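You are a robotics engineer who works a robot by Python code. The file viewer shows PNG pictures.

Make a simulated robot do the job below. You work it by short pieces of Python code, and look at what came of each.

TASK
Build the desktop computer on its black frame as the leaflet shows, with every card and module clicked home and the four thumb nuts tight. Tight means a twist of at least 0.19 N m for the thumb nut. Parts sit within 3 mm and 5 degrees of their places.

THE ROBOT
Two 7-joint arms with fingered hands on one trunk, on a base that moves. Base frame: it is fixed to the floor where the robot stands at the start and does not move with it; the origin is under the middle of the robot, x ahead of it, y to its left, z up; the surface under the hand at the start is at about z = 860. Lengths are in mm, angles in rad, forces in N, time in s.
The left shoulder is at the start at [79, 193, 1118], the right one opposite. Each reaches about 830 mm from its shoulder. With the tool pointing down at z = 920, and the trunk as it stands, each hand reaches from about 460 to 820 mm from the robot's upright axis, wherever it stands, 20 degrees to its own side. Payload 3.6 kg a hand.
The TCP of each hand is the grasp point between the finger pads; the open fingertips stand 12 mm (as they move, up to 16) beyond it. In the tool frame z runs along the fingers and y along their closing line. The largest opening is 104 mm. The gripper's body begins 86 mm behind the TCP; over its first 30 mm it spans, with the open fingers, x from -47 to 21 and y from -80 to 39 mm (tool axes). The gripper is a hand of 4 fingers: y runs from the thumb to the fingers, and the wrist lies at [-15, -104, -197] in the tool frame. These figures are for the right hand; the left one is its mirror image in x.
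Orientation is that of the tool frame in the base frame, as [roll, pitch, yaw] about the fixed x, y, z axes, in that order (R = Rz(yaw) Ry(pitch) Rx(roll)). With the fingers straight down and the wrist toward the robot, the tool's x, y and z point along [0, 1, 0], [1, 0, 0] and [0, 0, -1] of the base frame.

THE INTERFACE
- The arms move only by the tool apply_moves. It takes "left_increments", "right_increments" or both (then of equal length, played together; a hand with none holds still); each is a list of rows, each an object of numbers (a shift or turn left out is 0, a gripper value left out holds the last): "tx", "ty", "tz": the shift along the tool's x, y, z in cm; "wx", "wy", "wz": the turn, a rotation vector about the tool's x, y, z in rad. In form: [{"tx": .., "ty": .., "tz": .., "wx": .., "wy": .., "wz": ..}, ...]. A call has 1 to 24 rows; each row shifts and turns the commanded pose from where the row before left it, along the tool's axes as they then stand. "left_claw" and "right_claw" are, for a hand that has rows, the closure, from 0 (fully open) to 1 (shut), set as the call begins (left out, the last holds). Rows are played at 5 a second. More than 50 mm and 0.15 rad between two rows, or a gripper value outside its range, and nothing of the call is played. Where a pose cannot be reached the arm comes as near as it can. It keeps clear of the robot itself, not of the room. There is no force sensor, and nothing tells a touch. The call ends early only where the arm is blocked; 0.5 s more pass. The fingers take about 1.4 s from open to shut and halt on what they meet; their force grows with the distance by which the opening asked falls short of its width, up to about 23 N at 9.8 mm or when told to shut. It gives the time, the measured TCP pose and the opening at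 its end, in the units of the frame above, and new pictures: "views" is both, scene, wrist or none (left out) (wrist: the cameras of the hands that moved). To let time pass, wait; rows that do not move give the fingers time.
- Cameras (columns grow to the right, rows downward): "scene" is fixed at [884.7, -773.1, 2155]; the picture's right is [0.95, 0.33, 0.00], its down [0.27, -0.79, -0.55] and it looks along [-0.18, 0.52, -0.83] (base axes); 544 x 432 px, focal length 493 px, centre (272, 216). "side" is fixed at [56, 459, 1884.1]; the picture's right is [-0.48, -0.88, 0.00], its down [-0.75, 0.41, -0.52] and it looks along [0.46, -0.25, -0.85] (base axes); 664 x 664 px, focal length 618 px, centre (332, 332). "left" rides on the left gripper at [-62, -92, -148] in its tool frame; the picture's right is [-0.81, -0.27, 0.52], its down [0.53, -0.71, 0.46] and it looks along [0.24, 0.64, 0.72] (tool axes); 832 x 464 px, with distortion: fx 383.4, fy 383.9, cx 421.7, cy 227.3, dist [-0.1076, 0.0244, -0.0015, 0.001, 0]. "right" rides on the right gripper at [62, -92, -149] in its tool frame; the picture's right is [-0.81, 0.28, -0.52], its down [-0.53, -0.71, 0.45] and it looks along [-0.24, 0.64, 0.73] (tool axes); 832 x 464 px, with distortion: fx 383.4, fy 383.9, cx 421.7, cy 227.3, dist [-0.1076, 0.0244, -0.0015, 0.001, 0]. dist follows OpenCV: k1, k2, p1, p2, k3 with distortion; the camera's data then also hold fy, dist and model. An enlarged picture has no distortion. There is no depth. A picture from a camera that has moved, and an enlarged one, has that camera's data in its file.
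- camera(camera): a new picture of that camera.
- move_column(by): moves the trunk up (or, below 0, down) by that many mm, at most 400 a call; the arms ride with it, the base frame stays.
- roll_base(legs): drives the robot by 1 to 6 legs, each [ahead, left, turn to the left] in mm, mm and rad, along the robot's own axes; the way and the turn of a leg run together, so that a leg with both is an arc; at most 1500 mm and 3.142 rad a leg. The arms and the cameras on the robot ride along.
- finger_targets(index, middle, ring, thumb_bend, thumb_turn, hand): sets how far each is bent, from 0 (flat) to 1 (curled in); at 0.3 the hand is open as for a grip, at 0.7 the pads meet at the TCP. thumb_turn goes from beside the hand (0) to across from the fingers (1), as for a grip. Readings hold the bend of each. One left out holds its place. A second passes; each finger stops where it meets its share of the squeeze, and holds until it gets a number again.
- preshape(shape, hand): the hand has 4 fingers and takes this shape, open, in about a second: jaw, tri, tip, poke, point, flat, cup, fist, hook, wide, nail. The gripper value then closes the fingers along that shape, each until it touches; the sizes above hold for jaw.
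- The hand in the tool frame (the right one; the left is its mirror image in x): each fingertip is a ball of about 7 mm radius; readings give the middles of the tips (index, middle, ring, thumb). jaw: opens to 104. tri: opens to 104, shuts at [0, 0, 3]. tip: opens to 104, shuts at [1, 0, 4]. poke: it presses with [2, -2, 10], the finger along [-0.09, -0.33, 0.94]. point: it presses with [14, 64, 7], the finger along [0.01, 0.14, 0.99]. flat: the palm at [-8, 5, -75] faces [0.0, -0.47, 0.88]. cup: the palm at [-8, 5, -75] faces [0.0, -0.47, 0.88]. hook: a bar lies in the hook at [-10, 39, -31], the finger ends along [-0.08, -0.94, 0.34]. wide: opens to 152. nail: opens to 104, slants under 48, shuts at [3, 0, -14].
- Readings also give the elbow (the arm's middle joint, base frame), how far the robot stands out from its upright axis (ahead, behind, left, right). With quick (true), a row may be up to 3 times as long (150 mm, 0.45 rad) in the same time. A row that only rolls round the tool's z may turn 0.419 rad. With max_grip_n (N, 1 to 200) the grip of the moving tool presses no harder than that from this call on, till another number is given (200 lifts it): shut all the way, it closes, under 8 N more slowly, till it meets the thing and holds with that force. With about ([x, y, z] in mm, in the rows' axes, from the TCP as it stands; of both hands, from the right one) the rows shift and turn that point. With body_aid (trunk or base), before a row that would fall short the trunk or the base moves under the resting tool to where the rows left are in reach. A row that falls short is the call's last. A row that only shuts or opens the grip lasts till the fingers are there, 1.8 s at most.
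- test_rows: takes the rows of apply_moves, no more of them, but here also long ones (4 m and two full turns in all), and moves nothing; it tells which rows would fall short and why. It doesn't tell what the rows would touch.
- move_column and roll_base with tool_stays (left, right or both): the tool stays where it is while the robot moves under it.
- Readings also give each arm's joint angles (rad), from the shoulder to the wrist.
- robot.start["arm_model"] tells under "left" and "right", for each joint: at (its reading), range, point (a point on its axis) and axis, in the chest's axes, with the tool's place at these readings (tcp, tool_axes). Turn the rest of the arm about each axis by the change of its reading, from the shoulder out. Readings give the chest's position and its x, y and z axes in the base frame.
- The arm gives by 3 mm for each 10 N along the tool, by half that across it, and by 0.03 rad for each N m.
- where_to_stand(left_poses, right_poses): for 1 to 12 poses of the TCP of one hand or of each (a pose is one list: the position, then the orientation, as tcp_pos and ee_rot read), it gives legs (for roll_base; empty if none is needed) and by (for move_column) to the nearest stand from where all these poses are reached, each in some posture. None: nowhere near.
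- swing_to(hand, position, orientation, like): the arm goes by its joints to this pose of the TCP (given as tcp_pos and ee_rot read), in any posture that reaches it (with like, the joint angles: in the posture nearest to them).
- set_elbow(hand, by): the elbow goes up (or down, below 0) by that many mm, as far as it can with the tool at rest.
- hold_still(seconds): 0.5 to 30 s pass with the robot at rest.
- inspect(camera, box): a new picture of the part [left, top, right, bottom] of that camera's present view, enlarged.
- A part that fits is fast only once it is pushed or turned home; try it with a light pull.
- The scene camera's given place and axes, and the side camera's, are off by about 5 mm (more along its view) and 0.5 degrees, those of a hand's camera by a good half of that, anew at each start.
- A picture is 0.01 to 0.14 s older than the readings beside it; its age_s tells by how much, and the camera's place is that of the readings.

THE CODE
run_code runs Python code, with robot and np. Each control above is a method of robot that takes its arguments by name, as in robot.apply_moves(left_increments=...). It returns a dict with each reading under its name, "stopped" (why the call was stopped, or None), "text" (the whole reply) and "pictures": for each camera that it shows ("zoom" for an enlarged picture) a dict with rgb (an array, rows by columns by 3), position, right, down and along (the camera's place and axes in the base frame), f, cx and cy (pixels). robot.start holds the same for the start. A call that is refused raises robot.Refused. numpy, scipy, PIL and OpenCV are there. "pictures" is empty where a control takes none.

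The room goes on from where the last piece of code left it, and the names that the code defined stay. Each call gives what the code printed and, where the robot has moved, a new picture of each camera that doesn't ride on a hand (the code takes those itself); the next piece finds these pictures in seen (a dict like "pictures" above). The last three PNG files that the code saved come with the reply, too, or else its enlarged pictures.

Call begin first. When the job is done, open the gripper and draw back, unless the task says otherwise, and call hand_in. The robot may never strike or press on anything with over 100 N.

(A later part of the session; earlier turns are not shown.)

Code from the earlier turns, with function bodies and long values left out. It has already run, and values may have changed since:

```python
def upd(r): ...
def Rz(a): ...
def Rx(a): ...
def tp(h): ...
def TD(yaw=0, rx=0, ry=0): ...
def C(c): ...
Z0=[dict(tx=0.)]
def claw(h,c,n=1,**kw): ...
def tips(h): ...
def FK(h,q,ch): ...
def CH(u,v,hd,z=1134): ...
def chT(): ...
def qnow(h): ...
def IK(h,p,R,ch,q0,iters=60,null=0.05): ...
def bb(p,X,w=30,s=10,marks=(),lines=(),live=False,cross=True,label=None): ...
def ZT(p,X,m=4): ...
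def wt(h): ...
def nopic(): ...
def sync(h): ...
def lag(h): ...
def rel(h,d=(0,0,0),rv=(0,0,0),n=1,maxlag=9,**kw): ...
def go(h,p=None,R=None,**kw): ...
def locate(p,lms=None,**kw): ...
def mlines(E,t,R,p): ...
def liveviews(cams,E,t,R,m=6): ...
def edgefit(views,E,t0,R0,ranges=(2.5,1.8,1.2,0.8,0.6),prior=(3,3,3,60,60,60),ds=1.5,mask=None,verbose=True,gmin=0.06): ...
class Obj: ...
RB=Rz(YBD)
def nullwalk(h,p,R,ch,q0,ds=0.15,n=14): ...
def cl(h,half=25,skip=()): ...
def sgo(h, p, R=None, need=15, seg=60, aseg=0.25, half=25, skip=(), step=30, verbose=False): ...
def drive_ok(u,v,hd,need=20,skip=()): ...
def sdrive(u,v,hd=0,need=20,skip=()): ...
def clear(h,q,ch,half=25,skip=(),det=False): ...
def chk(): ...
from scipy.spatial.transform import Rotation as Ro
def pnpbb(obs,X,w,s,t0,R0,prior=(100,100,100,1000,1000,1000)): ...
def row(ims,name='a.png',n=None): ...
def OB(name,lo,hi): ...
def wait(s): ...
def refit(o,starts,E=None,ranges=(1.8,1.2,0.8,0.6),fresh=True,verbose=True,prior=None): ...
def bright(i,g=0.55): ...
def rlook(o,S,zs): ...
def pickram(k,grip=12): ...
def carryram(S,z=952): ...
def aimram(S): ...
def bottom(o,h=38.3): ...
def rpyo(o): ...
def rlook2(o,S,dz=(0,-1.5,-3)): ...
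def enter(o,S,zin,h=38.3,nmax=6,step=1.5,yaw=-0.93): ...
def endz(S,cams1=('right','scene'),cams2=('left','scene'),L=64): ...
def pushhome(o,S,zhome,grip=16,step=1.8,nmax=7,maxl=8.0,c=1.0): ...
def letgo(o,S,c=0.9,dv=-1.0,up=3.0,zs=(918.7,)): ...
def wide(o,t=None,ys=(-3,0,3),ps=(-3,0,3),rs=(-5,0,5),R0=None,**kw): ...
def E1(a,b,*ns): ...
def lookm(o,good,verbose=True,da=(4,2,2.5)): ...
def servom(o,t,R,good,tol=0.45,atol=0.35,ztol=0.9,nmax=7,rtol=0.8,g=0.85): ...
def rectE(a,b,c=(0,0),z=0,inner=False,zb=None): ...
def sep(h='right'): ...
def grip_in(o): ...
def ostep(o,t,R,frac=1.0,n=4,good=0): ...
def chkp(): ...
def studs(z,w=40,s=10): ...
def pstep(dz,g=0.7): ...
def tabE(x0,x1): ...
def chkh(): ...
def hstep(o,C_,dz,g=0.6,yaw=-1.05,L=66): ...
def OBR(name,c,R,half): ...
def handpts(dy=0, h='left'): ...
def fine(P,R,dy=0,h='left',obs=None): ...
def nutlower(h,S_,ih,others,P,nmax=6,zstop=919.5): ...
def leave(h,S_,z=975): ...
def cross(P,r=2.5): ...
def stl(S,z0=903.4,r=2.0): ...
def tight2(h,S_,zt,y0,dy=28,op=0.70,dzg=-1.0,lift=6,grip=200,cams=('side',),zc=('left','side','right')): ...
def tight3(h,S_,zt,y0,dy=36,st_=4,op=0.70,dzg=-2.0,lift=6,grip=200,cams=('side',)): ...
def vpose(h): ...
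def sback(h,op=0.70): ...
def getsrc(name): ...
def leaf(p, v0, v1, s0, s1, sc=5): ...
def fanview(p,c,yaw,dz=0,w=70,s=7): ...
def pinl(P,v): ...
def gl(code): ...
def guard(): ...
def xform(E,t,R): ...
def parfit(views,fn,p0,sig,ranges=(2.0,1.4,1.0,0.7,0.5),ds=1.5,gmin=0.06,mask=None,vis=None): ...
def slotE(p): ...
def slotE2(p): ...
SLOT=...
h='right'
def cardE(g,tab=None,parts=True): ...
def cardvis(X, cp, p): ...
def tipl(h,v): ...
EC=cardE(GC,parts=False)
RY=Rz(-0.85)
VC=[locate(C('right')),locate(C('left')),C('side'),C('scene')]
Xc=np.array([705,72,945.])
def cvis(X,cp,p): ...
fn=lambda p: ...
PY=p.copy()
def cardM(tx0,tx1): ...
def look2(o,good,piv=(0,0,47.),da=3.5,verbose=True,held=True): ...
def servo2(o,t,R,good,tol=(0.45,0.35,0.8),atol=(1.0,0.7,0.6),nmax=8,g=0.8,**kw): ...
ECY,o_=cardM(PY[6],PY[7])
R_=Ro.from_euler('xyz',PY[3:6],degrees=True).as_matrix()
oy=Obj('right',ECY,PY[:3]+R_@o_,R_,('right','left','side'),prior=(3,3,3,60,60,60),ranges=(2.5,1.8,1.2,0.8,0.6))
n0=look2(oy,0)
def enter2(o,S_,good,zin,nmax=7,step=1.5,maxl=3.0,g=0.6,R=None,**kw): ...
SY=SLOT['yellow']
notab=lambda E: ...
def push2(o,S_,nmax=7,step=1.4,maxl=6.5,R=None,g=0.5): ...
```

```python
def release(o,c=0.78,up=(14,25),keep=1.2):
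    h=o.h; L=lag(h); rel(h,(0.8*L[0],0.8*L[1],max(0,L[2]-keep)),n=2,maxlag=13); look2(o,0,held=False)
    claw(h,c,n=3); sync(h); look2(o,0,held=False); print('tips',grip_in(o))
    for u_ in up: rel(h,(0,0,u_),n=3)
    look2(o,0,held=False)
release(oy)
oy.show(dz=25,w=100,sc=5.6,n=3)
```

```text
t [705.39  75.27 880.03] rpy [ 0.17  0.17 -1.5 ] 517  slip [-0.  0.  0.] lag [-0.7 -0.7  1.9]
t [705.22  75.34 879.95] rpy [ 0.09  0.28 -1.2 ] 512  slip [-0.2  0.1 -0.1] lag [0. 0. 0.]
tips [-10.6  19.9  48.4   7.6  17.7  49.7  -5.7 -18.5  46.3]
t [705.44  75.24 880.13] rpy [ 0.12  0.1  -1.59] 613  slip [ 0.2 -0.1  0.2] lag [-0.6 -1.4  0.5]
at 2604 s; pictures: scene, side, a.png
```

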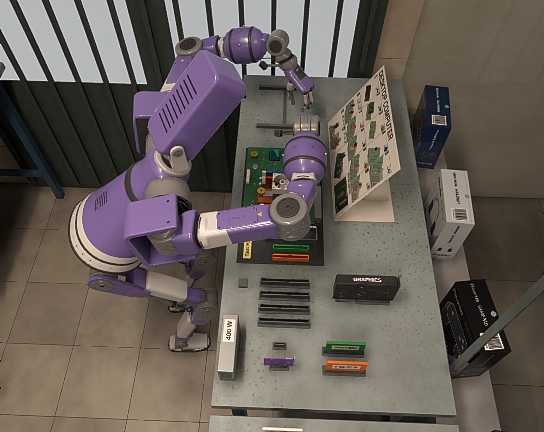

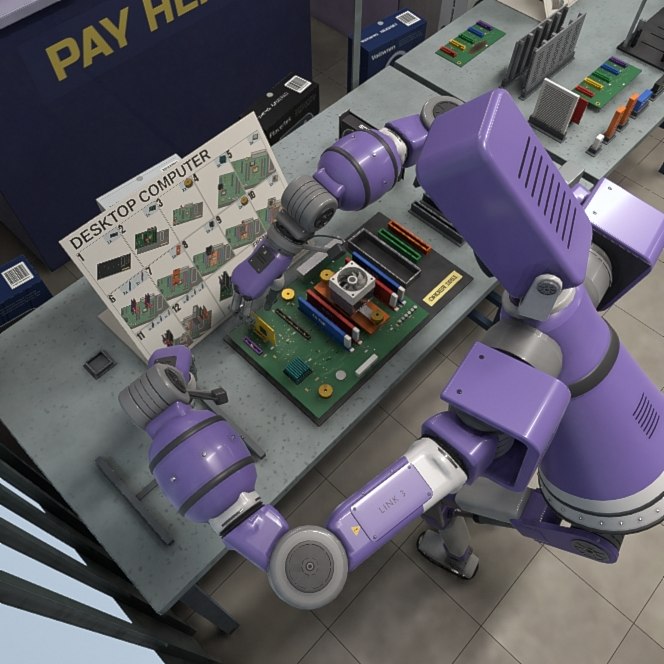

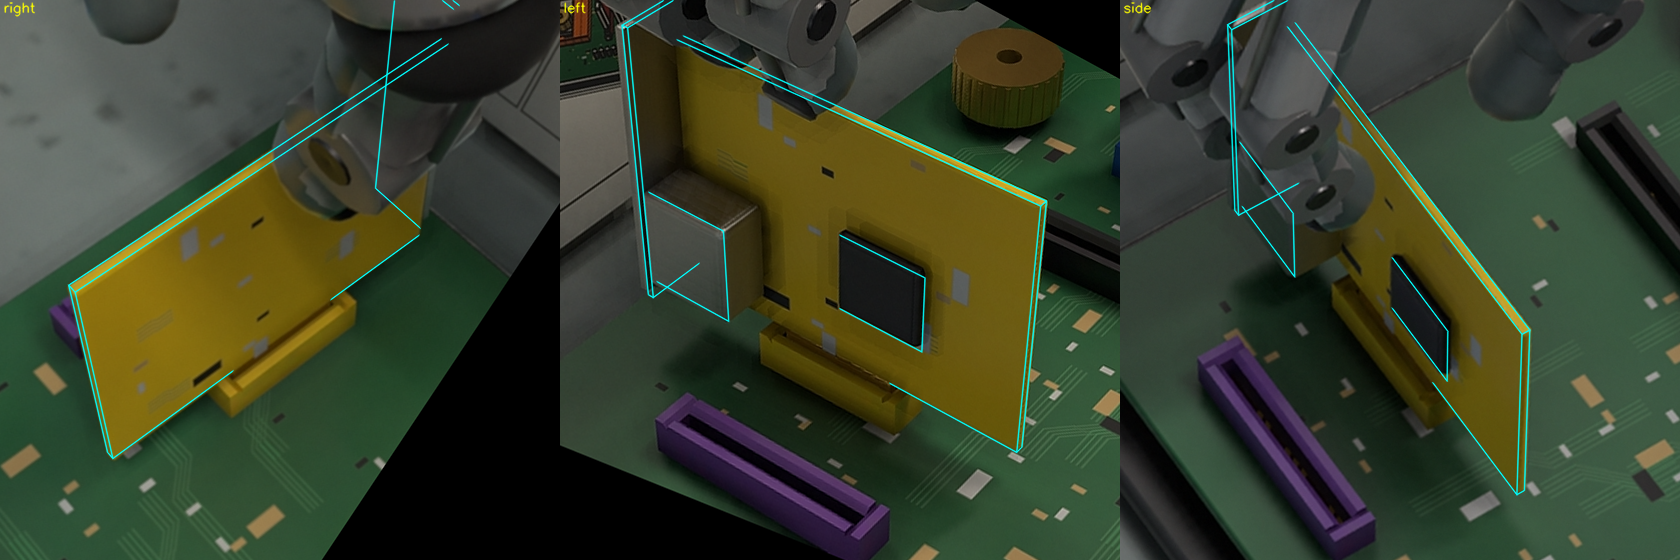

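```python
OB('ycard',(664,73,879),(744,89,950))
sgo(h,np.array([705,75,1040.]),TD(85),skip=('ycard',))
sgo(h,np.array([680,-250,1050.]),TD(85))
claw(h,0.76,max_grip_n=7)
sgo(h,np.array([626,-619.3,1000.]),TD(89.2))
sgo('left',np.array([620,200,1040.]),TD(-25)); sgo('left',np.array([620,-100,1045.]),TD(-20)); sgo('left',np.array([640,-350,1020.]),TD(-32))
sgo(h,np.array([626,-619.3,945.]),TD(89.2),skip=('cards',))
go(h,np.array([626,-619.3,915.]),TD(89.2),step=8)
print(tp(h)[0],wt(h).round(1),qnow(h).round(2))
V=[locate(C('left')),C('right')]
row([bright(bb(v,np.array([626,-619,912.]),110,5,live=True,cross=False,lines=tipl(h,v)),0.7) for v in V],'a.png')
```

```text
[ 625.944 -618.709  913.8  ] [[ 616.6 -599.8  909.6]
 [ 635.3 -599.8  910.4]
 [ 650.6 -625.9  970.1]
 [ 625.8 -639.8  910.8]] [ 2.12  1.75 -1.44  1.51  2.22 -1.68 -1.58]
at 2631 s; pictures: scene, side, a.png
```

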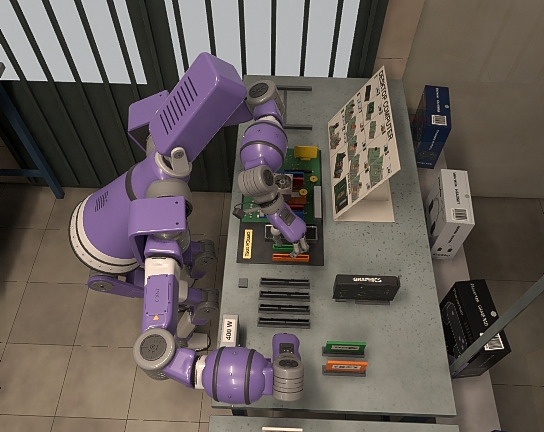

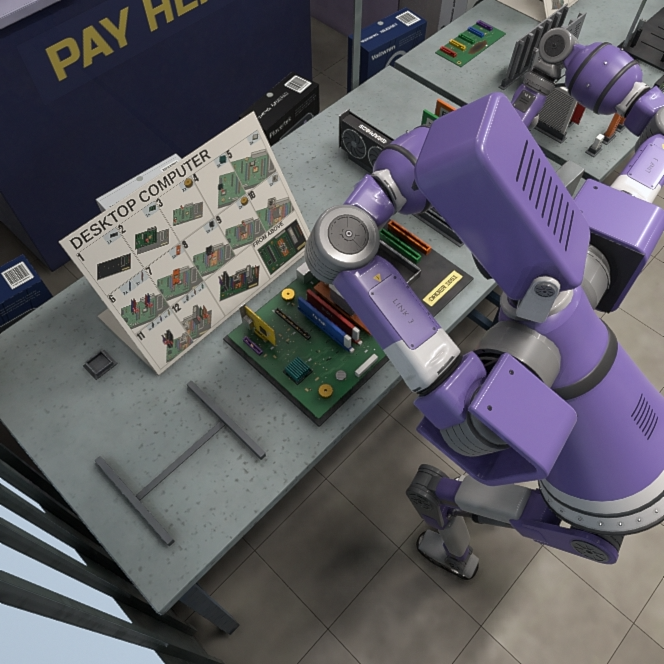

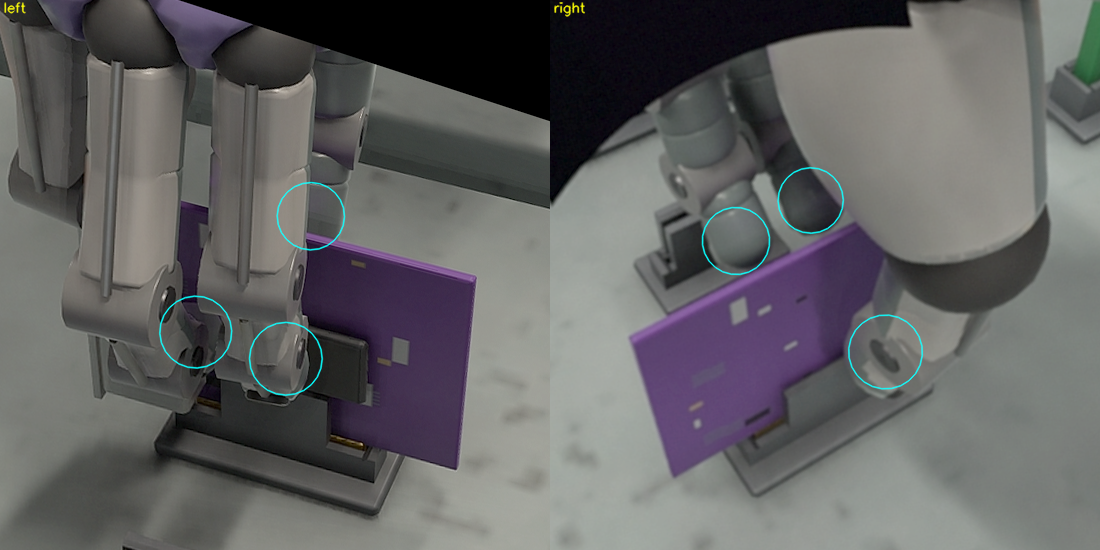

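```python
tP=np.array([623.7,-619.2,924.3])
V=liveviews(('right',),EC,tP,RY,m=10); r=edgefit(V,EC,tP,RY,prior=(3,3,0.2,1,1,10))
p_,R_=tp(h); d=np.array([r[0][0]+2.1,r[0][1]+0.5,915])-p_; print(d)
sync(h)
if np.linalg.norm(d[:2])>1.3: rel(h,0.8*d,n=2)
print(tp(h)[0])
claw(h,1,n=4,max_grip_n=7)
for i in range(3): wait(1.2); print(tips(h)[[0,1,3]].round(1).tolist(),lag(h).round(1))
sync(h); ims=[]
for dz in (3,4,6,8,10):
    rel(h,(0,0,dz),n=2); print('   ',tips(h)[[0,1,3]].round(1).tolist(),lag(h).round(1))
    if dz in (4,10): ims.append(bright(bb(locate(C('left')),np.array([626,-619,915.]),130,4,live=True,cross=False),0.6))
for i in range(4): wait(1.2); print(tips(h)[[0,1,3]].round(1).tolist())
ims.append(bright(bb(locate(C('left')),np.array([626,-619,915.]),130,4,live=True,cross=False),0.6))
row(ims,'a.png')
```

```text
fit [ 622.55 -619.8   924.3 ] rpy [ 0.   -0.   -0.88] [148] inl 143
[-1.292 -0.593  1.2  ]
[ 627.378 -620.121  913.7  ]
[[9.3, 5.4, 4.3], [-8.4, 5.3, 3.2], [0.0, -8.0, 3.4]] [ 2.7 -1.  -1.2]
[[9.3, 5.4, 4.3], [-8.4, 5.3, 3.2], [0.0, -8.0, 3.4]] [ 2.7 -1.  -1.2]
[[9.3, 5.4, 4.3], [-8.4, 5.3, 3.2], [1.3, -6.9, 2.1]] [ 2.6 -0.9 -1.1]
    [[9.3, 5.4, 4.3], [-8.4, 5.3, 3.2], [1.3, -6.9, 2.1]] [-0.5  0.1  1.6]
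    [[9.3, 5.4, 4.3], [-8.4, 5.3, 3.2], [1.3, -6.9, 2.1]] [-2.1 -0.4  1.5]
    [[9.3, 5.4, 4.3], [-8.4, 5.3, 3.2], [1.3, -6.9, 2.1]] [-1.7  2.2  1.5]
    [[9.3, 5.4, 4.3], [-8.4, 5.3, 3.2], [1.3, -6.9, 2.1]] [-2.  -1.2  1.4]
    [[9.3, 5.4, 4.3], [-8.4, 5.3, 3.2], [1.3, -6.9, 2.1]] [-0.2 -0.3  1.7]
[[9.3, 5.4, 4.3], [-8.4, 5.3, 3.2], [1.3, -6.9, 2.1]]
[[9.3, 5.4, 4.3], [-8.4, 5.3, 3.2], [-0.3, -7.0, 2.7]]
[[9.3, 5.4, 4.3], [-8.4, 5.3, 3.2], [-0.3, -7.0, 2.7]]
[[9.3, 5.4, 4.3], [-8.4, 5.3, 3.2], [-0.3, -7.0, 2.7]]
at 2646 s; pictures: scene, side, a.png
```

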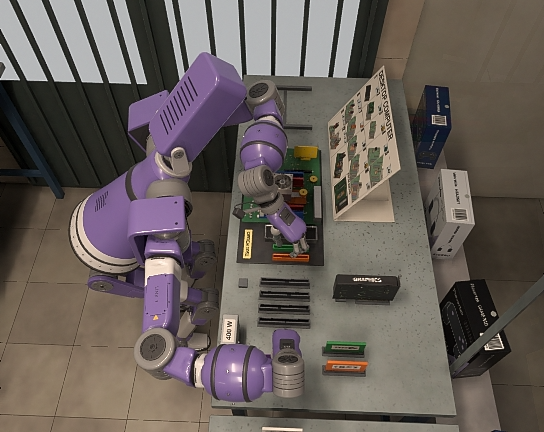

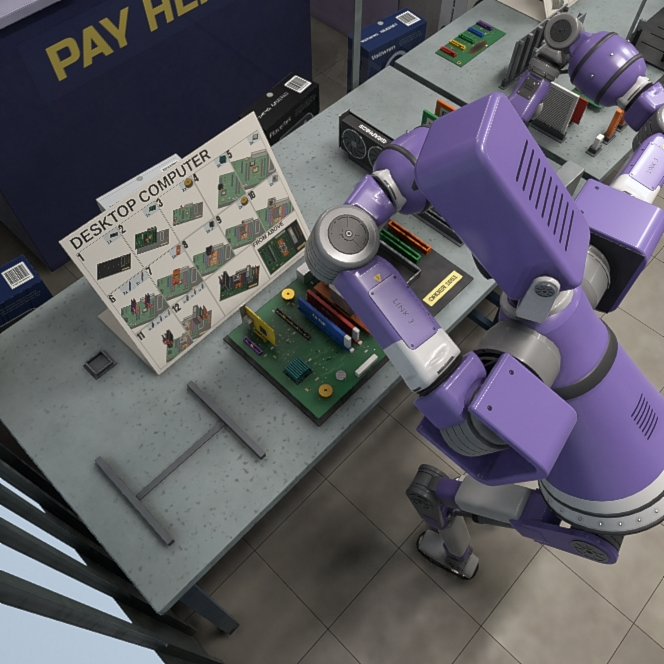

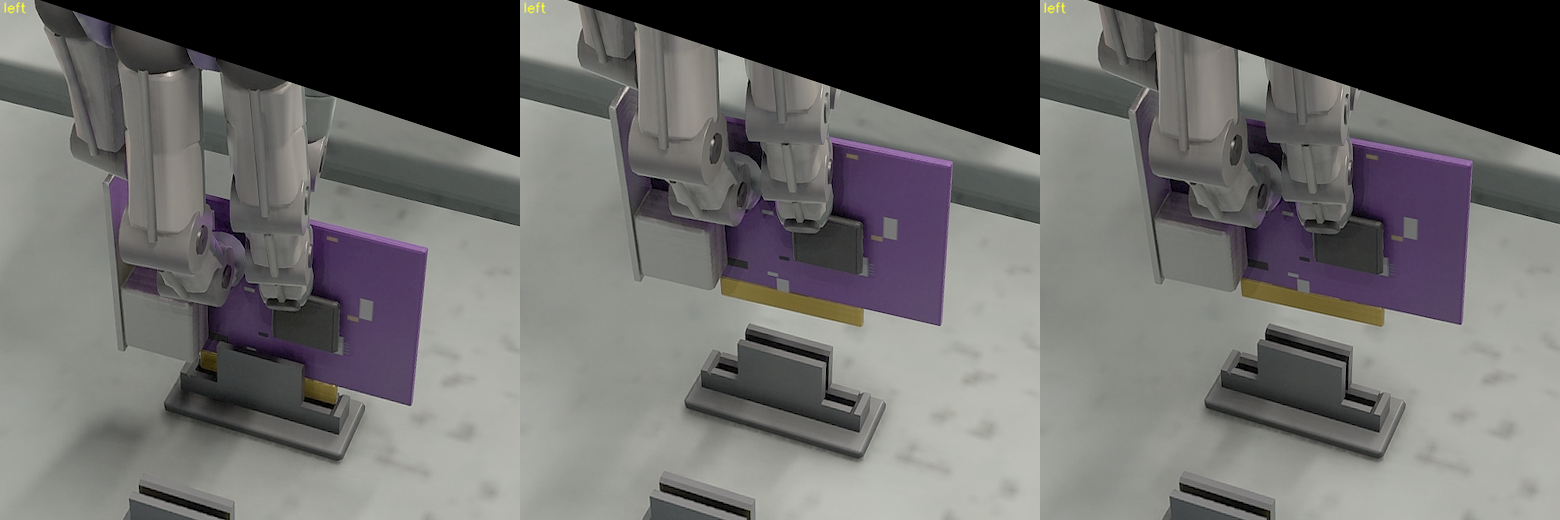

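```python
sgo('left',np.array([620,-100,1045.]),TD(-20)); sgo('left',np.array([600,260,1030.]),TD(-25))
print(tips(h)[[0,1,3]].round(1).tolist())
sgo(h,np.array([630,-615,1060.]),TD(89),half=70,step=20,skip=('cards',))
sgo(h,np.array([690,-250,1065.]),TD(87),half=70,step=25); print(tips(h)[[0,1,3]].round(1).tolist())
sgo(h,np.array([699,112,1060.]),TD(87),half=70,step=25); print(tips(h)[[0,1,3]].round(1).tolist())
sgo('left',np.array([680,290,965.]),TD(-35))
sgo(h,np.array([699,112,962.]),TD(87),half=40,step=15,skip=('board','ycard')); print(tips(h)[[0,1,3]].round(1).tolist(),cl(h),qnow(h).round(2))
VC=[locate(C('right')),locate(C('left')),C('side')]; print([v.get('nLM') for v in VC],cl('left'))
Xc=np.array([699,108,938.])
row([bright(bb(v,Xc,110,5,live=True,cross=False),0.7) for v in VC],'a.png')
```

```text
[[9.3, 5.4, 4.3], [-8.4, 5.3, 3.2], [-0.3, -7.0, 2.7]]
[[9.3, 5.4, 4.3], [-8.6, 6.3, 3.5], [0.3, -7.3, 3.2]]
Traceback (most recent call last):
  File "code317", line 5, in <module>
    sgo(h,np.array([699,112,1060.]),TD(87),half=70,step=25); print(tips(h)[[0,1,3]].round(1).tolist())
    ~~~^^^^^^^^^^^^^^^^^^^^^^^^^^^^^^^^^^^^^^^^^^^^^^^^^^^^
  File "code89", line 18, in sgo
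    go(h,p1,R1,step=step,astep=0.1)
    ~~^^^^^^^^^^^^^^^^^^^^^^^^^^^^^
  File "code44", line 29, in go
    r=_go(h,p,R,**kw); sync(h); return r
  File "code13", line 21, in go
    raise RuntimeError('unreachable: '+t)
RuntimeError: unreachable: right hand would fall short: row 1, 2, 3 (row 1: joint 2 at its end (1 is at the shoulder); short by 14.0 mm and 0.0 rad; another posture of the arm reaches the last pose; with body_aid the robot looks for a place from which the rows are in reach)
right fingertips at the last pose, as now bent (base frame): [[665.0, 176.0, 1059.0], [682.0, 182.0, 1059.0], [700.0, 176.0, 1129.0], [676.0, 167.0, 1060.0]]
at 2670 s; pictures: scene, side
```

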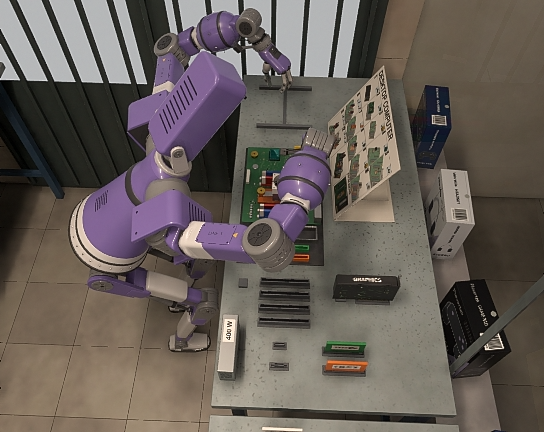

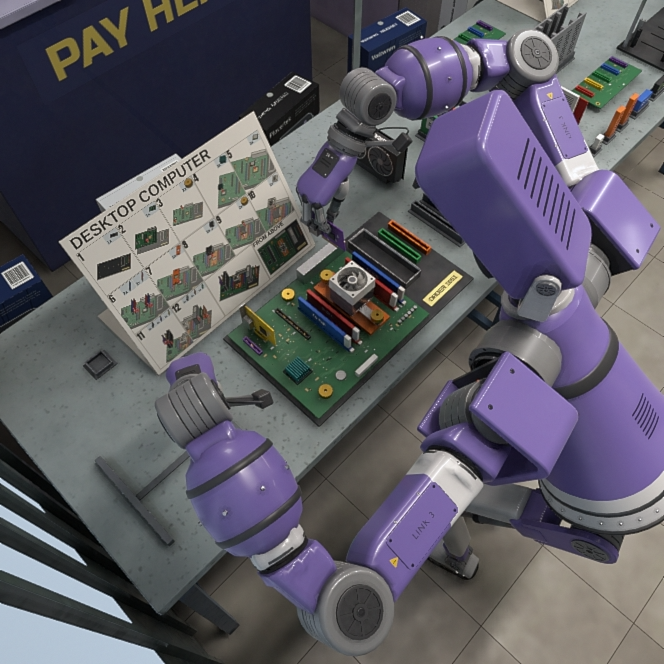

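```python
p_,R_=tp(h); print(p_,qnow(h).round(2),tips(h)[[0,1,3]].round(1).tolist())
for q in nullwalk(h,p_,R_,chT(),qnow(h),ds=0.2,n=8): print(q.round(2),FK(h,q,chT())[2][3].round(0),round(clear(h,q,chT())))
nopic()
```

```text
[ 694.951  -94.371 1062.7  ] [-0.44  2.56  1.4   1.72  2.22 -1.02 -0.3 ] [[9.3, 5.4, 4.3], [-8.6, 6.3, 3.5], [0.3, -7.3, 3.2]]
[-0.53  2.55  1.53  1.72  2.12 -1.09 -0.24] [ 603. -466. 1205.] 95
at 2670 s; pictures: none, as the robot has not moved
```

```python
q0=qnow(h)
for (u,v,hd) in ((226,-173,25),(226,-173,35),(226,-80,20),(226,0,10),(226,-50,20),(200,-50,25),(250,-100,25)):
    ch=CH(u,v,hd,1100); out=[]
    for P in ((699,112,1060),(699,104,932)):
        q,e_,m,_=IK('right',np.array(P,float),TD(87),ch,q0,70); out.append((round(e_),q.round(2).tolist(),round(clear('right',q,ch,25,('board','ycard')))))
    print((u,v,hd),out,drive_ok(u,v,hd))
nopic()
```

```text
(226, -173, 25) [(135, [-0.59, 2.56, 1.53, 1.52, 1.9, -1.06, 0.06], 113), (91, [-0.8, 2.56, 1.44, 1.68, 1.65, -0.87, 0.15], 58)] (95.47409281692514, 'hsink', 27, 'right')
(226, -173, 35) [(0, [-0.52, 2.5, 1.45, 1.66, 1.89, -1.06, 0.13], 161), (0, [-0.65, 2.44, 1.25, 1.83, 1.66, -0.78, 0.23], 79)] (95.47409281692514, 'hsink', 27, 'right')
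(226, -80, 20) [(21, [-0.55, 2.56, 1.51, 1.68, 1.98, -1.06, -0.02], 155), (0, [-0.7, 2.53, 1.33, 1.85, 1.75, -0.8, 0.04], 79)] (33.14705084349896, 'fence', 9, 'left')
(226, 0, 10) [(26, [-0.56, 2.56, 1.54, 1.71, 2.08, -1.07, -0.18], 155), (0, [-0.72, 2.54, 1.35, 1.87, 1.87, -0.81, -0.16], 79)] (-26.746604625921805, 'fence', 8, 'left')
(226, -50, 20) [(0, [-0.52, 2.5, 1.49, 1.76, 2.01, -1.06, -0.05], 160), (0, [-0.65, 2.45, 1.28, 1.92, 1.79, -0.77, 0.0], 79)] (3.1470508434989597, 'fence', 9, 'left')
(200, -50, 25) [(0, [-0.5, 2.39, 1.45, 1.74, 2.02, -1.08, -0.1], 158), (0, [-0.6, 2.33, 1.19, 1.9, 1.85, -0.76, -0.08], 79)] (-2.5613948939208058, 'fence', 9, 'left')
(250, -100, 25) [(0, [-0.5, 2.52, 1.49, 1.79, 1.93, -1.04, 0.11], 161), (0, [-0.65, 2.47, 1.29, 1.96, 1.66, -0.78, 0.22], 79)] (47.438605106079194, 'fence', 9, 'left')
at 2670 s; pictures: none, as the robot has not moved
```

```python
sgo('left',np.array([590,130,1060.]),TD(-5))
sgo(h,np.array([690,-200,1065.]),TD(66),half=70,step=20)
print(drive_ok(220,-105,30))
sdrive(220,-105,30)
print(tips(h)[[0,1,3]].round(1).tolist(),tp(h)[0],tp('left')[0],cl('left'),cl('right'),qnow(h).round(2))
nopic()
```

```text
(81.28104942618808, 'fence', 5, 'left')
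base (array([ 220.415, -107.998]), np.float64(29.72738433439757)) None
[[8.9, 5.7, 3.8], [-10.0, 6.0, 3.6], [-0.5, -6.8, 2.8]] [ 665.296   37.971 1067.1  ] [ 447.829  307.461 1061.6  ] (90, 'fence', 5) (116, 'ycard', 27) [-0.25  2.23  1.27  1.98  2.06 -1.03  0.04]
at 2677 s; pictures: scene, side
```

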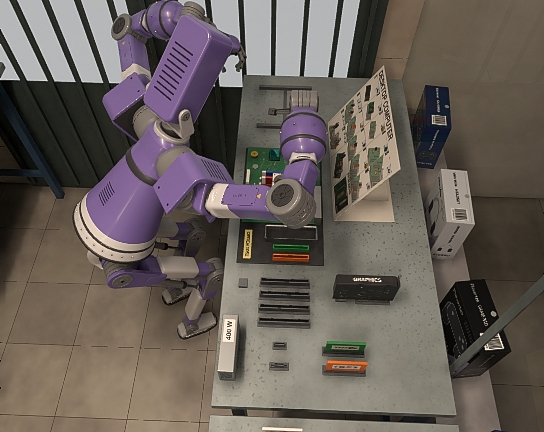

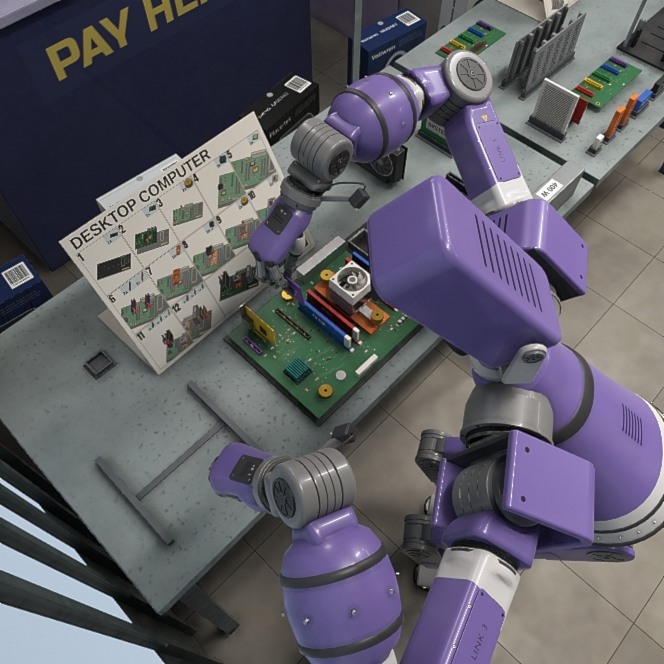

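```python
sgo(h,np.array([699,112,1040.]),TD(88),half=70,step=20,skip=('ycard',))
sgo(h,np.array([699,112,962.]),TD(88),half=40,step=15,skip=('board','ycard')); print(tips(h)[[0,1,3]].round(1).tolist(),cl(h),qnow(h).round(2))
sgo('left',np.array([600,300,1010.]),TD(-10)); sgo('left',np.array([680,290,965.]),TD(-35))
VC=[locate(C('right')),locate(C('left')),C('side')]; print([v.get('nLM') for v in VC],cl('left'))
Xc=np.array([699,108,938.])
row([bright(bb(v,Xc,110,5,live=True,cross=False),0.7) for v in VC],'a.png')
```

```text
[[8.9, 5.7, 3.8], [-10.0, 6.0, 3.6], [-0.5, -6.8, 2.8]] (18, 'ycard', 28) [-0.47  2.44  1.14  1.84  1.92 -0.76  0.01]
[71, 106, None] (101, 'fence', 5)
at 2686 s; pictures: scene, side, a.png
```

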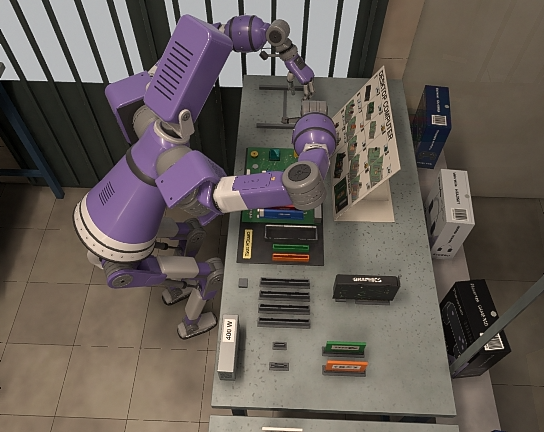

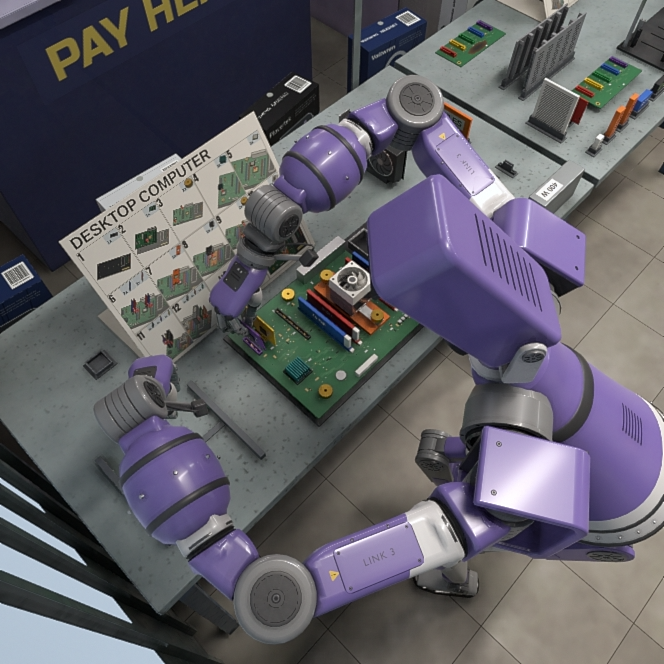

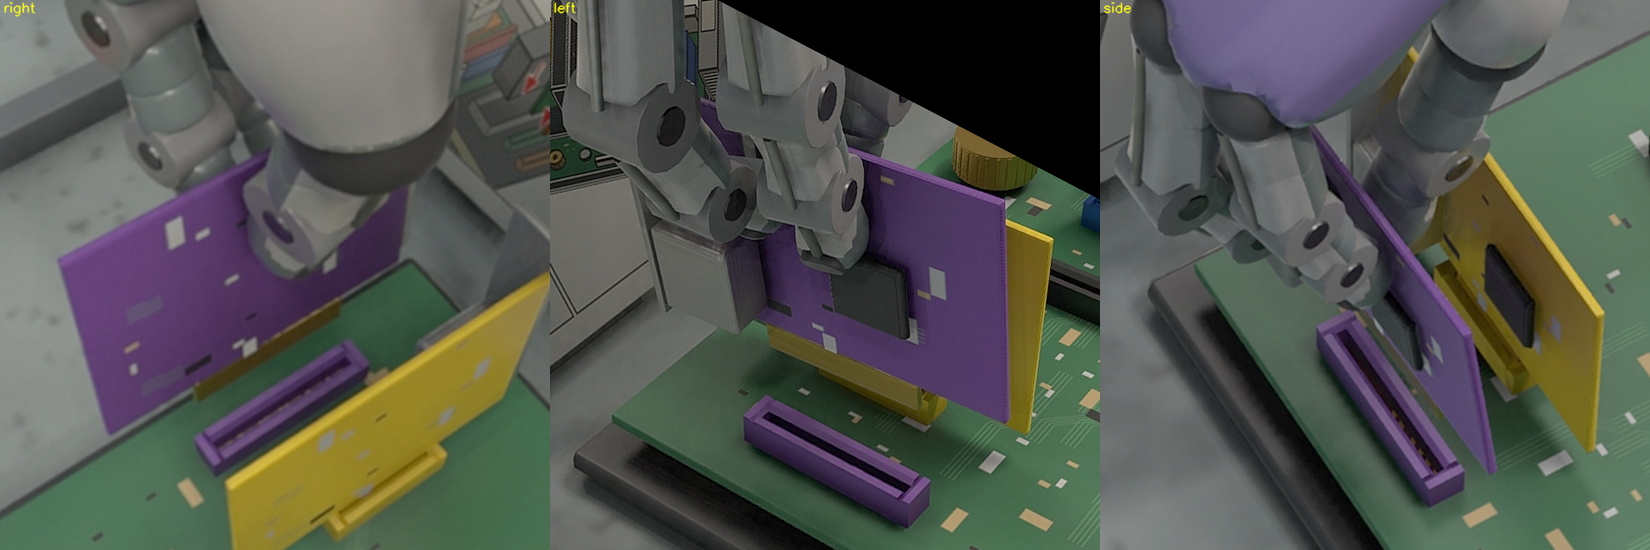

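```python
pr,pl,pd=VC
obs=[(pr,(-37.8,0,0),(61,261)),(pr,(-37.8,0,-54.3),(108,434)),(pl,(-37.8,0,0),(453,200)),(pl,(-37.8,0.8,-54.3),(456,422)),(pl,(-17,0.8,-61.5),(368,410)),(pd,(-37.8,0,0),(366,323)),(pd,(-37.8,0,-54.3),(394,472)),(pr,(21.3,-0.8,-61.5),(340,316)),(pr,(-17,-0.8,-61.5),(199,402))]
t_,R_,e_=pnpbb(obs,Xc,110,5,np.array([697,110,972.]),Rz(0)); print(t_,Ro.from_matrix(R_).as_euler('xyz',degrees=True),e_)
fn=lambda p: xform(cardE(PY[9:],tab=(p[6],p[7],p[8])),p[:3],Ro.from_euler('xyz',p[3:6],degrees=True).as_matrix())
V=[ZT(v,[t_+R_@[a_*46,b_*14,c_] for a_ in(-1,1) for b_ in(-1,1) for c_ in (-68,12)]) for v in (pr,pl,pd)]
p0=np.r_[t_,Ro.from_matrix(R_).as_euler('xyz',degrees=True),-17,21.3,-61.55]; sig=np.r_[2,2,2,3,3,3,1,1,0.5]
p,inl,n=parfit(V,fn,p0,sig,ranges=(1.6,1.2,0.9,0.7,0.5),vis=cvis); print(p.round(2),inl,n); PP=p.copy()
row([bright(bb(v,p[:3]-[0,0,32],100,5.6,lines=mlines(fn(p),np.zeros(3),np.eye(3),v),cross=False),0.7) for v in V],'a.png')
```

```text
[697.558 111.231 972.333] [-5.214  3.703 -0.204] [0.562 0.275 0.537 0.031 0.093 1.161 0.179 0.052 0.065]
[696.72 111.62 972.31  -5.45   2.94  -0.25 -17.16  21.3  -61.61] 638 759
at 2686 s; pictures: a.png
```

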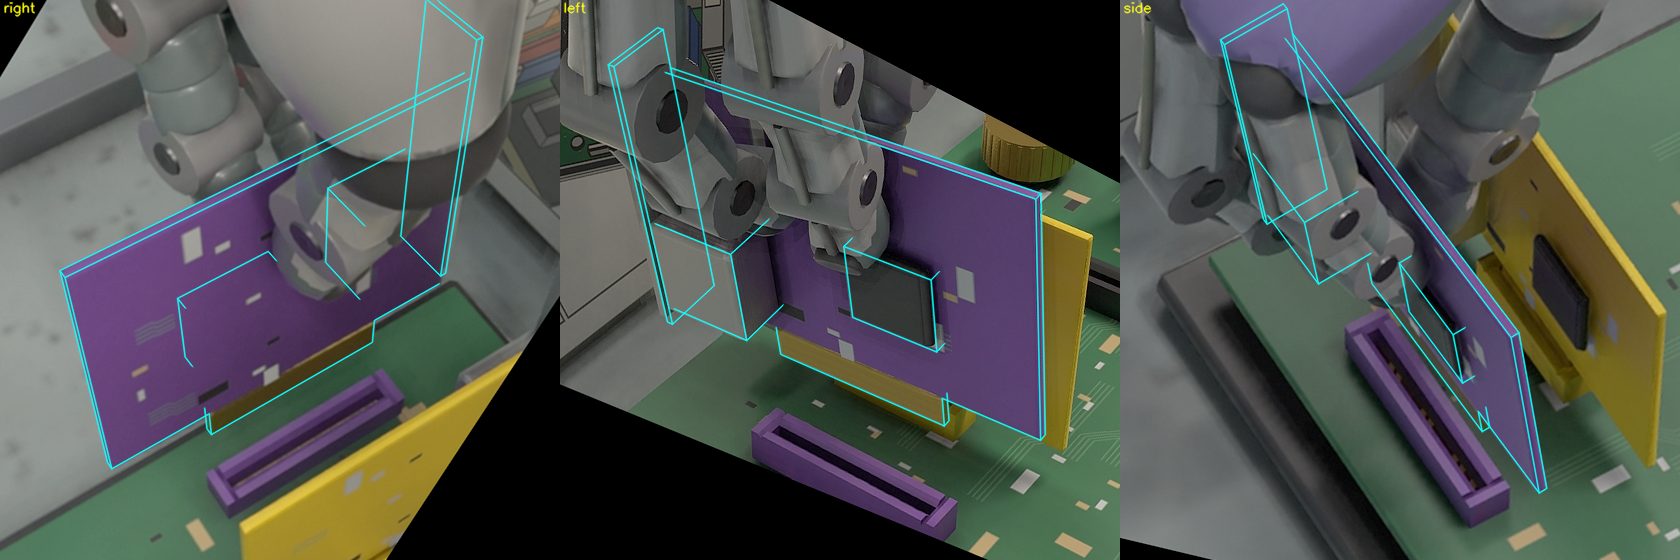

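```python
ECP,o_=cardM(PP[6],PP[7]); R_=Ro.from_euler('xyz',PP[3:6],degrees=True).as_matrix()
opu=Obj('right',ECP,PP[:3]+R_@o_,R_,('right','left','side'),prior=(3,3,3,60,60,60),ranges=(2.5,1.8,1.2,0.8,0.6))
SP=SLOT['purple']
sync(h); n0=look2(opu,0)
print(servo2(opu,SP+[0,1,14],RB,0.85*n0,tol=(1,1,1.5),atol=(1.5,1,1),nmax=4))
YO={'ypcb':(np.array([703.3,75.3,914.5]),(37.8,0.8,27.2)),'ybr':(np.array([741.8,80.4,919.5]),(0.7,6.5,30)),'yport':(np.array([730.8,81.4,905]),(9.3,6,10.6))}
hp=vpose(h); Pfin=hp[0]+(np.array([*SP[:2],880])-opu.t)
for dy_ in (-17,-14,-12,-10): print(dy_,fine(Pfin,hp[1],dy_,'right',obs=YO),fine(Pfin+[0,3,0],hp[1],dy_,'right',obs=YO))
print(Pfin,qnow(h).round(2))
opu.show(dz=25,w=100,sc=5.6,n=3)
```

```text
t [695.6  105.76 911.01] rpy [-5.44  2.88 -0.19] 632  slip [-0. -0.  0.] lag [0. 0. 0.]
t [699.2  106.01 899.84] rpy [-0.16  0.17 -0.84] 546 multi slip [-0.1 -0.2 -0.1] lag [-0.5 -0.1 -1.2]
True
-17 (0.7, 'ypcb') (3.4, 'ypcb')
-14 (-1.5, 'ypcb') (1.0, 'ypcb')
-12 (-2.8, 'ypcb') (-0.6, 'ypcb')
-10 (-3.9, 'ypcb') (-2.0, 'ypcb')
[700.947 104.232 932.43 ] [-0.48  2.37  1.1   1.95  1.74 -0.63  0.13]
at 2687 s; pictures: scene, side, a.png
```

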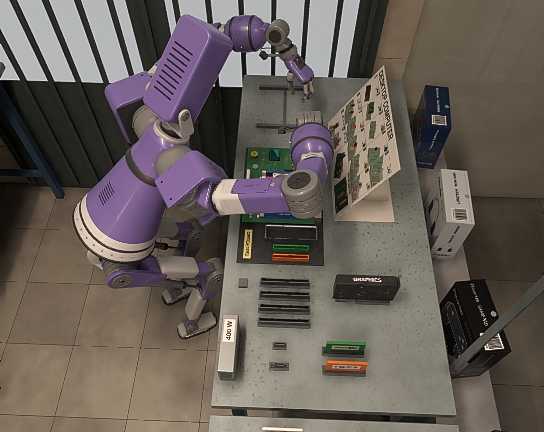

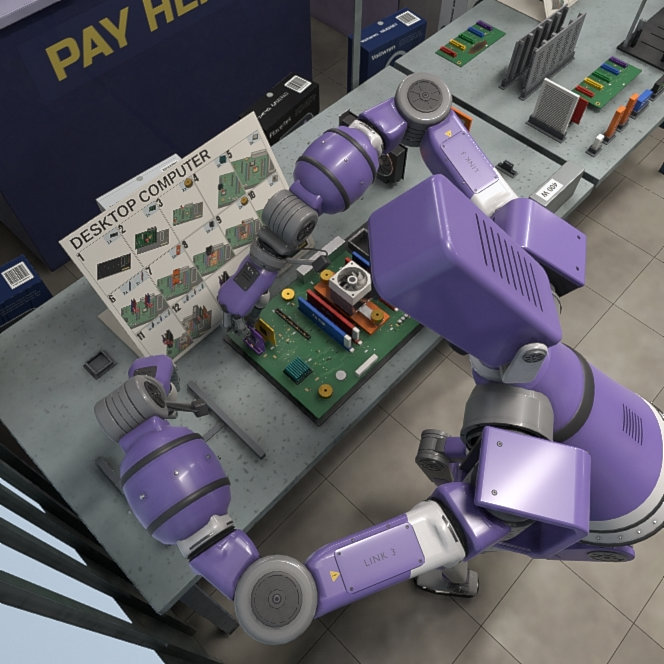

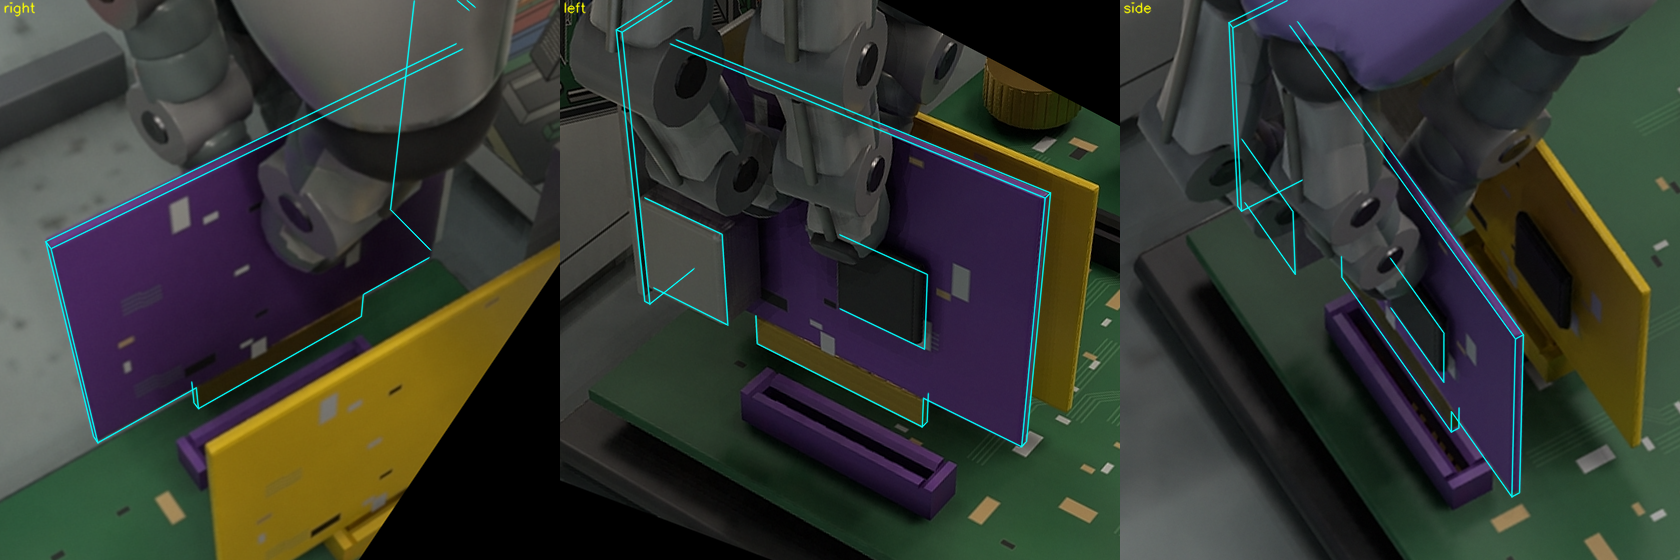

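```python
RL=Rx(-1.5)@RB
print(servo2(opu,SP+[0,0,2.3],RL,430))
sync(h); enter2(opu,SP,400,884.0,R=RL)
hp=vpose(h); print(fine(hp[0],hp[1],-17,'right',obs=YO))
row([bright(bb(v,np.array([700,92,915.]),90,6,live=True,cross=False,lines=mlines(opu.E,opu.t,opu.R,v)),0.7) for v in (locate(C('right')),locate(C('left')),C('side'))],'a.png')
```

```text
t [698.6  105.4  889.68] rpy [-0.93  0.34 -1.16] 589  slip [-0.1  0.3 -0. ] lag [0.1 1.7 0.2]
t [699.42 104.45 889.69] rpy [-1.83 -0.38 -1.31] 585  slip [ 0.1 -0.4  0.3] lag [0.5 1.9 0.4]
t [699.47 103.44 888.37] rpy [-2.   -0.49 -1.35] 582  slip [ 0.  -0.1 -0. ] lag [ 0.1  0.4 -0.3]
t [697.95 105.28 889.21] rpy [-1.26  0.14 -0.82] 644  slip [-0.1  0.2 -0. ] lag [ 0.5  1.3 -1.4]
t [697.72 105.09 889.91] rpy [-1.45  0.06 -0.75] 583  slip [ 0.  -0.1 -0. ] lag [-0.7  2.5  0.3]
t [698.67 104.45 888.81] rpy [-1.17  0.14 -0.93] 494  slip [-0.1  0.3 -0.1] lag [-0.4  2.1  1. ]
True
t [697.25 104.51 886.86] rpy [-1.58  1.81 -0.37] 575  slip [-1.5 -0.1  0.5] lag [ 0.7 -0.6 -1.6]
t [696.65 104.16 886.52] rpy [-1.34  1.42 -1.08] 549  slip [-0.4  0.5  0.4] lag [-0.4 -0.9 -1.2]
t [695.99 103.97 885.6 ] rpy [-3.15  4.14  1.07] 560 multi slip [-2.1 -2.1  0.1] lag [-0.6  0.4 -0.8]
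t [695.79 104.29 885.28] rpy [-1.46  5.25  1.2 ] 536  slip [-1.8  1.1  0.2] lag [0.8 1.  0.3]
t [695.74 104.25 884.8 ] rpy [-0.71  6.59  0.89] 546  slip [-1.   0.4  0.1] lag [-0.2  1.3  1. ]
t [695.74 104.3  884.52] rpy [-0.62  7.47  0.9 ] 558  slip [-0.9  0.1  0.1] lag [0.  1.2 2.1]
t [695.71 104.36 884.55] rpy [-1.07  7.46  0.79] 533  slip [-0.3 -0.4  0.3] lag [ 0.3 -0.3  3.7]
(3.9, 'ypcb')
at 2695 s; pictures: scene, side, a.png
```

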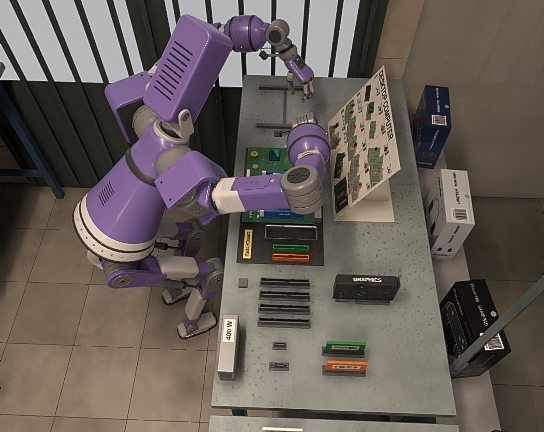

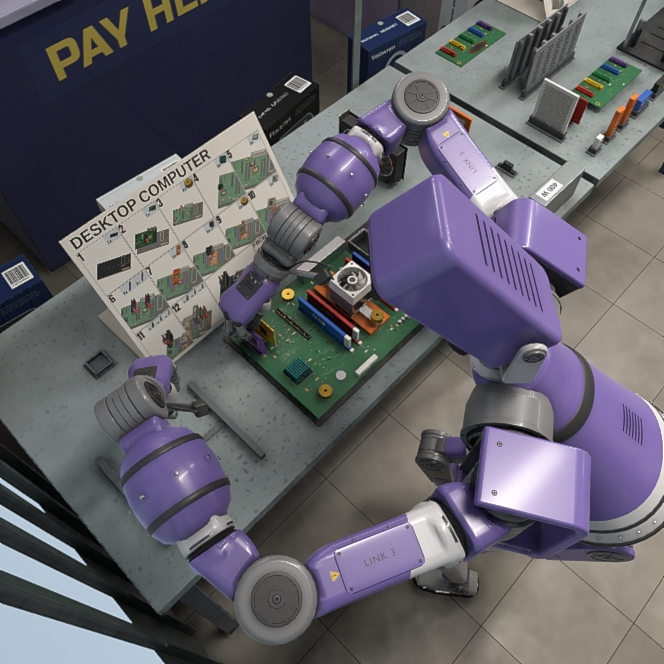

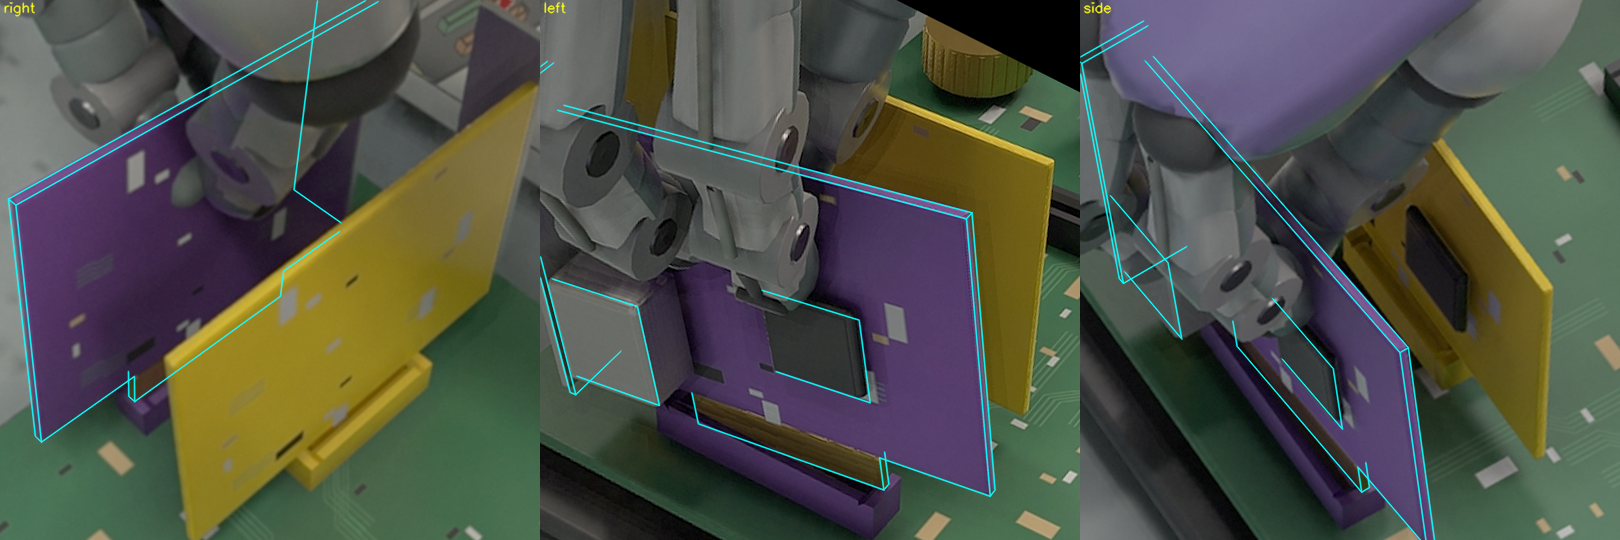

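```python
rel(h,(0,0,5),n=2); look2(opu,480,held=False); opu.grab()
rel(h,(0,0,9),n=2); look2(opu,480); print(grip_in(opu),tips(h)[[0,1,3]].round(1).tolist())
wait(1.5); look2(opu,480)
print(servo2(opu,SP+[0,0,7],RL,480,tol=(1,1,1.5),atol=(1.5,1,1),nmax=4))
for i in range(3): wait(1.5); look2(opu,480)
print(grip_in(opu),Ro.from_matrix(tp(h)[1]@TD(89).T).as_euler('xyz',degrees=True),qnow(h).round(2))
opu.show(dz=25,w=100,sc=5.6,n=3)
```

```text
t [695.26 104.63 884.8 ] rpy [-0.93  7.26  1.09] 528  slip [-0.4  0.3  0.2] lag [ 0.6 -0.6 -0.9]
t [698.82 104.58 891.46] rpy [-1.62  2.48 -4.48] 491 multi slip [ 3.5 -0.2 -1.3] lag [ 0.6  0.4 -2. ]
[-8.2  3.2 49.3 10.   4.3 53.1  0.8 -4.6 49.6] [[10.0, 2.6, 2.2], [-8.5, 4.1, 1.4], [0.9, -5.0, 2.6]]
t [699.76 103.9  892.57] rpy [-2.18  2.1  -5.08] 592  slip [ 1.  -0.8  0.4] lag [ 1.1 -1.  -1.8]
t [699.14 104.27 894.72] rpy [-1.67 -0.12 -1.14] 560  slip [-0.1 -0.1 -0. ] lag [ 0.3 -0.2  1. ]
True
t [697.85 102.96 894.23] rpy [-3.26  2.21  2.31] 571  slip [-1.3 -1.4 -0.3] lag [ 0.3 -0.2  1. ]
t [697.92 102.88 894.23] rpy [-3.34  2.16  2.44] 565  slip [ 0.1 -0.1 -0. ] lag [ 0.3 -0.2  1. ]
t [697.92 103.2  894.14] rpy [-2.92  1.79  1.11] 563  slip [ 0.   0.3 -0.1] lag [ 0.3 -0.2  1. ]
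[-7.3  3.9 50.3  9.6  3.3 53.2  0.5 -5.5 51.2] [ 3.948 -8.836 -0.398] [-0.43  2.4   1.05  2.    1.6  -0.61  0.2 ]
at 2703 s; pictures: scene, side, a.png
```

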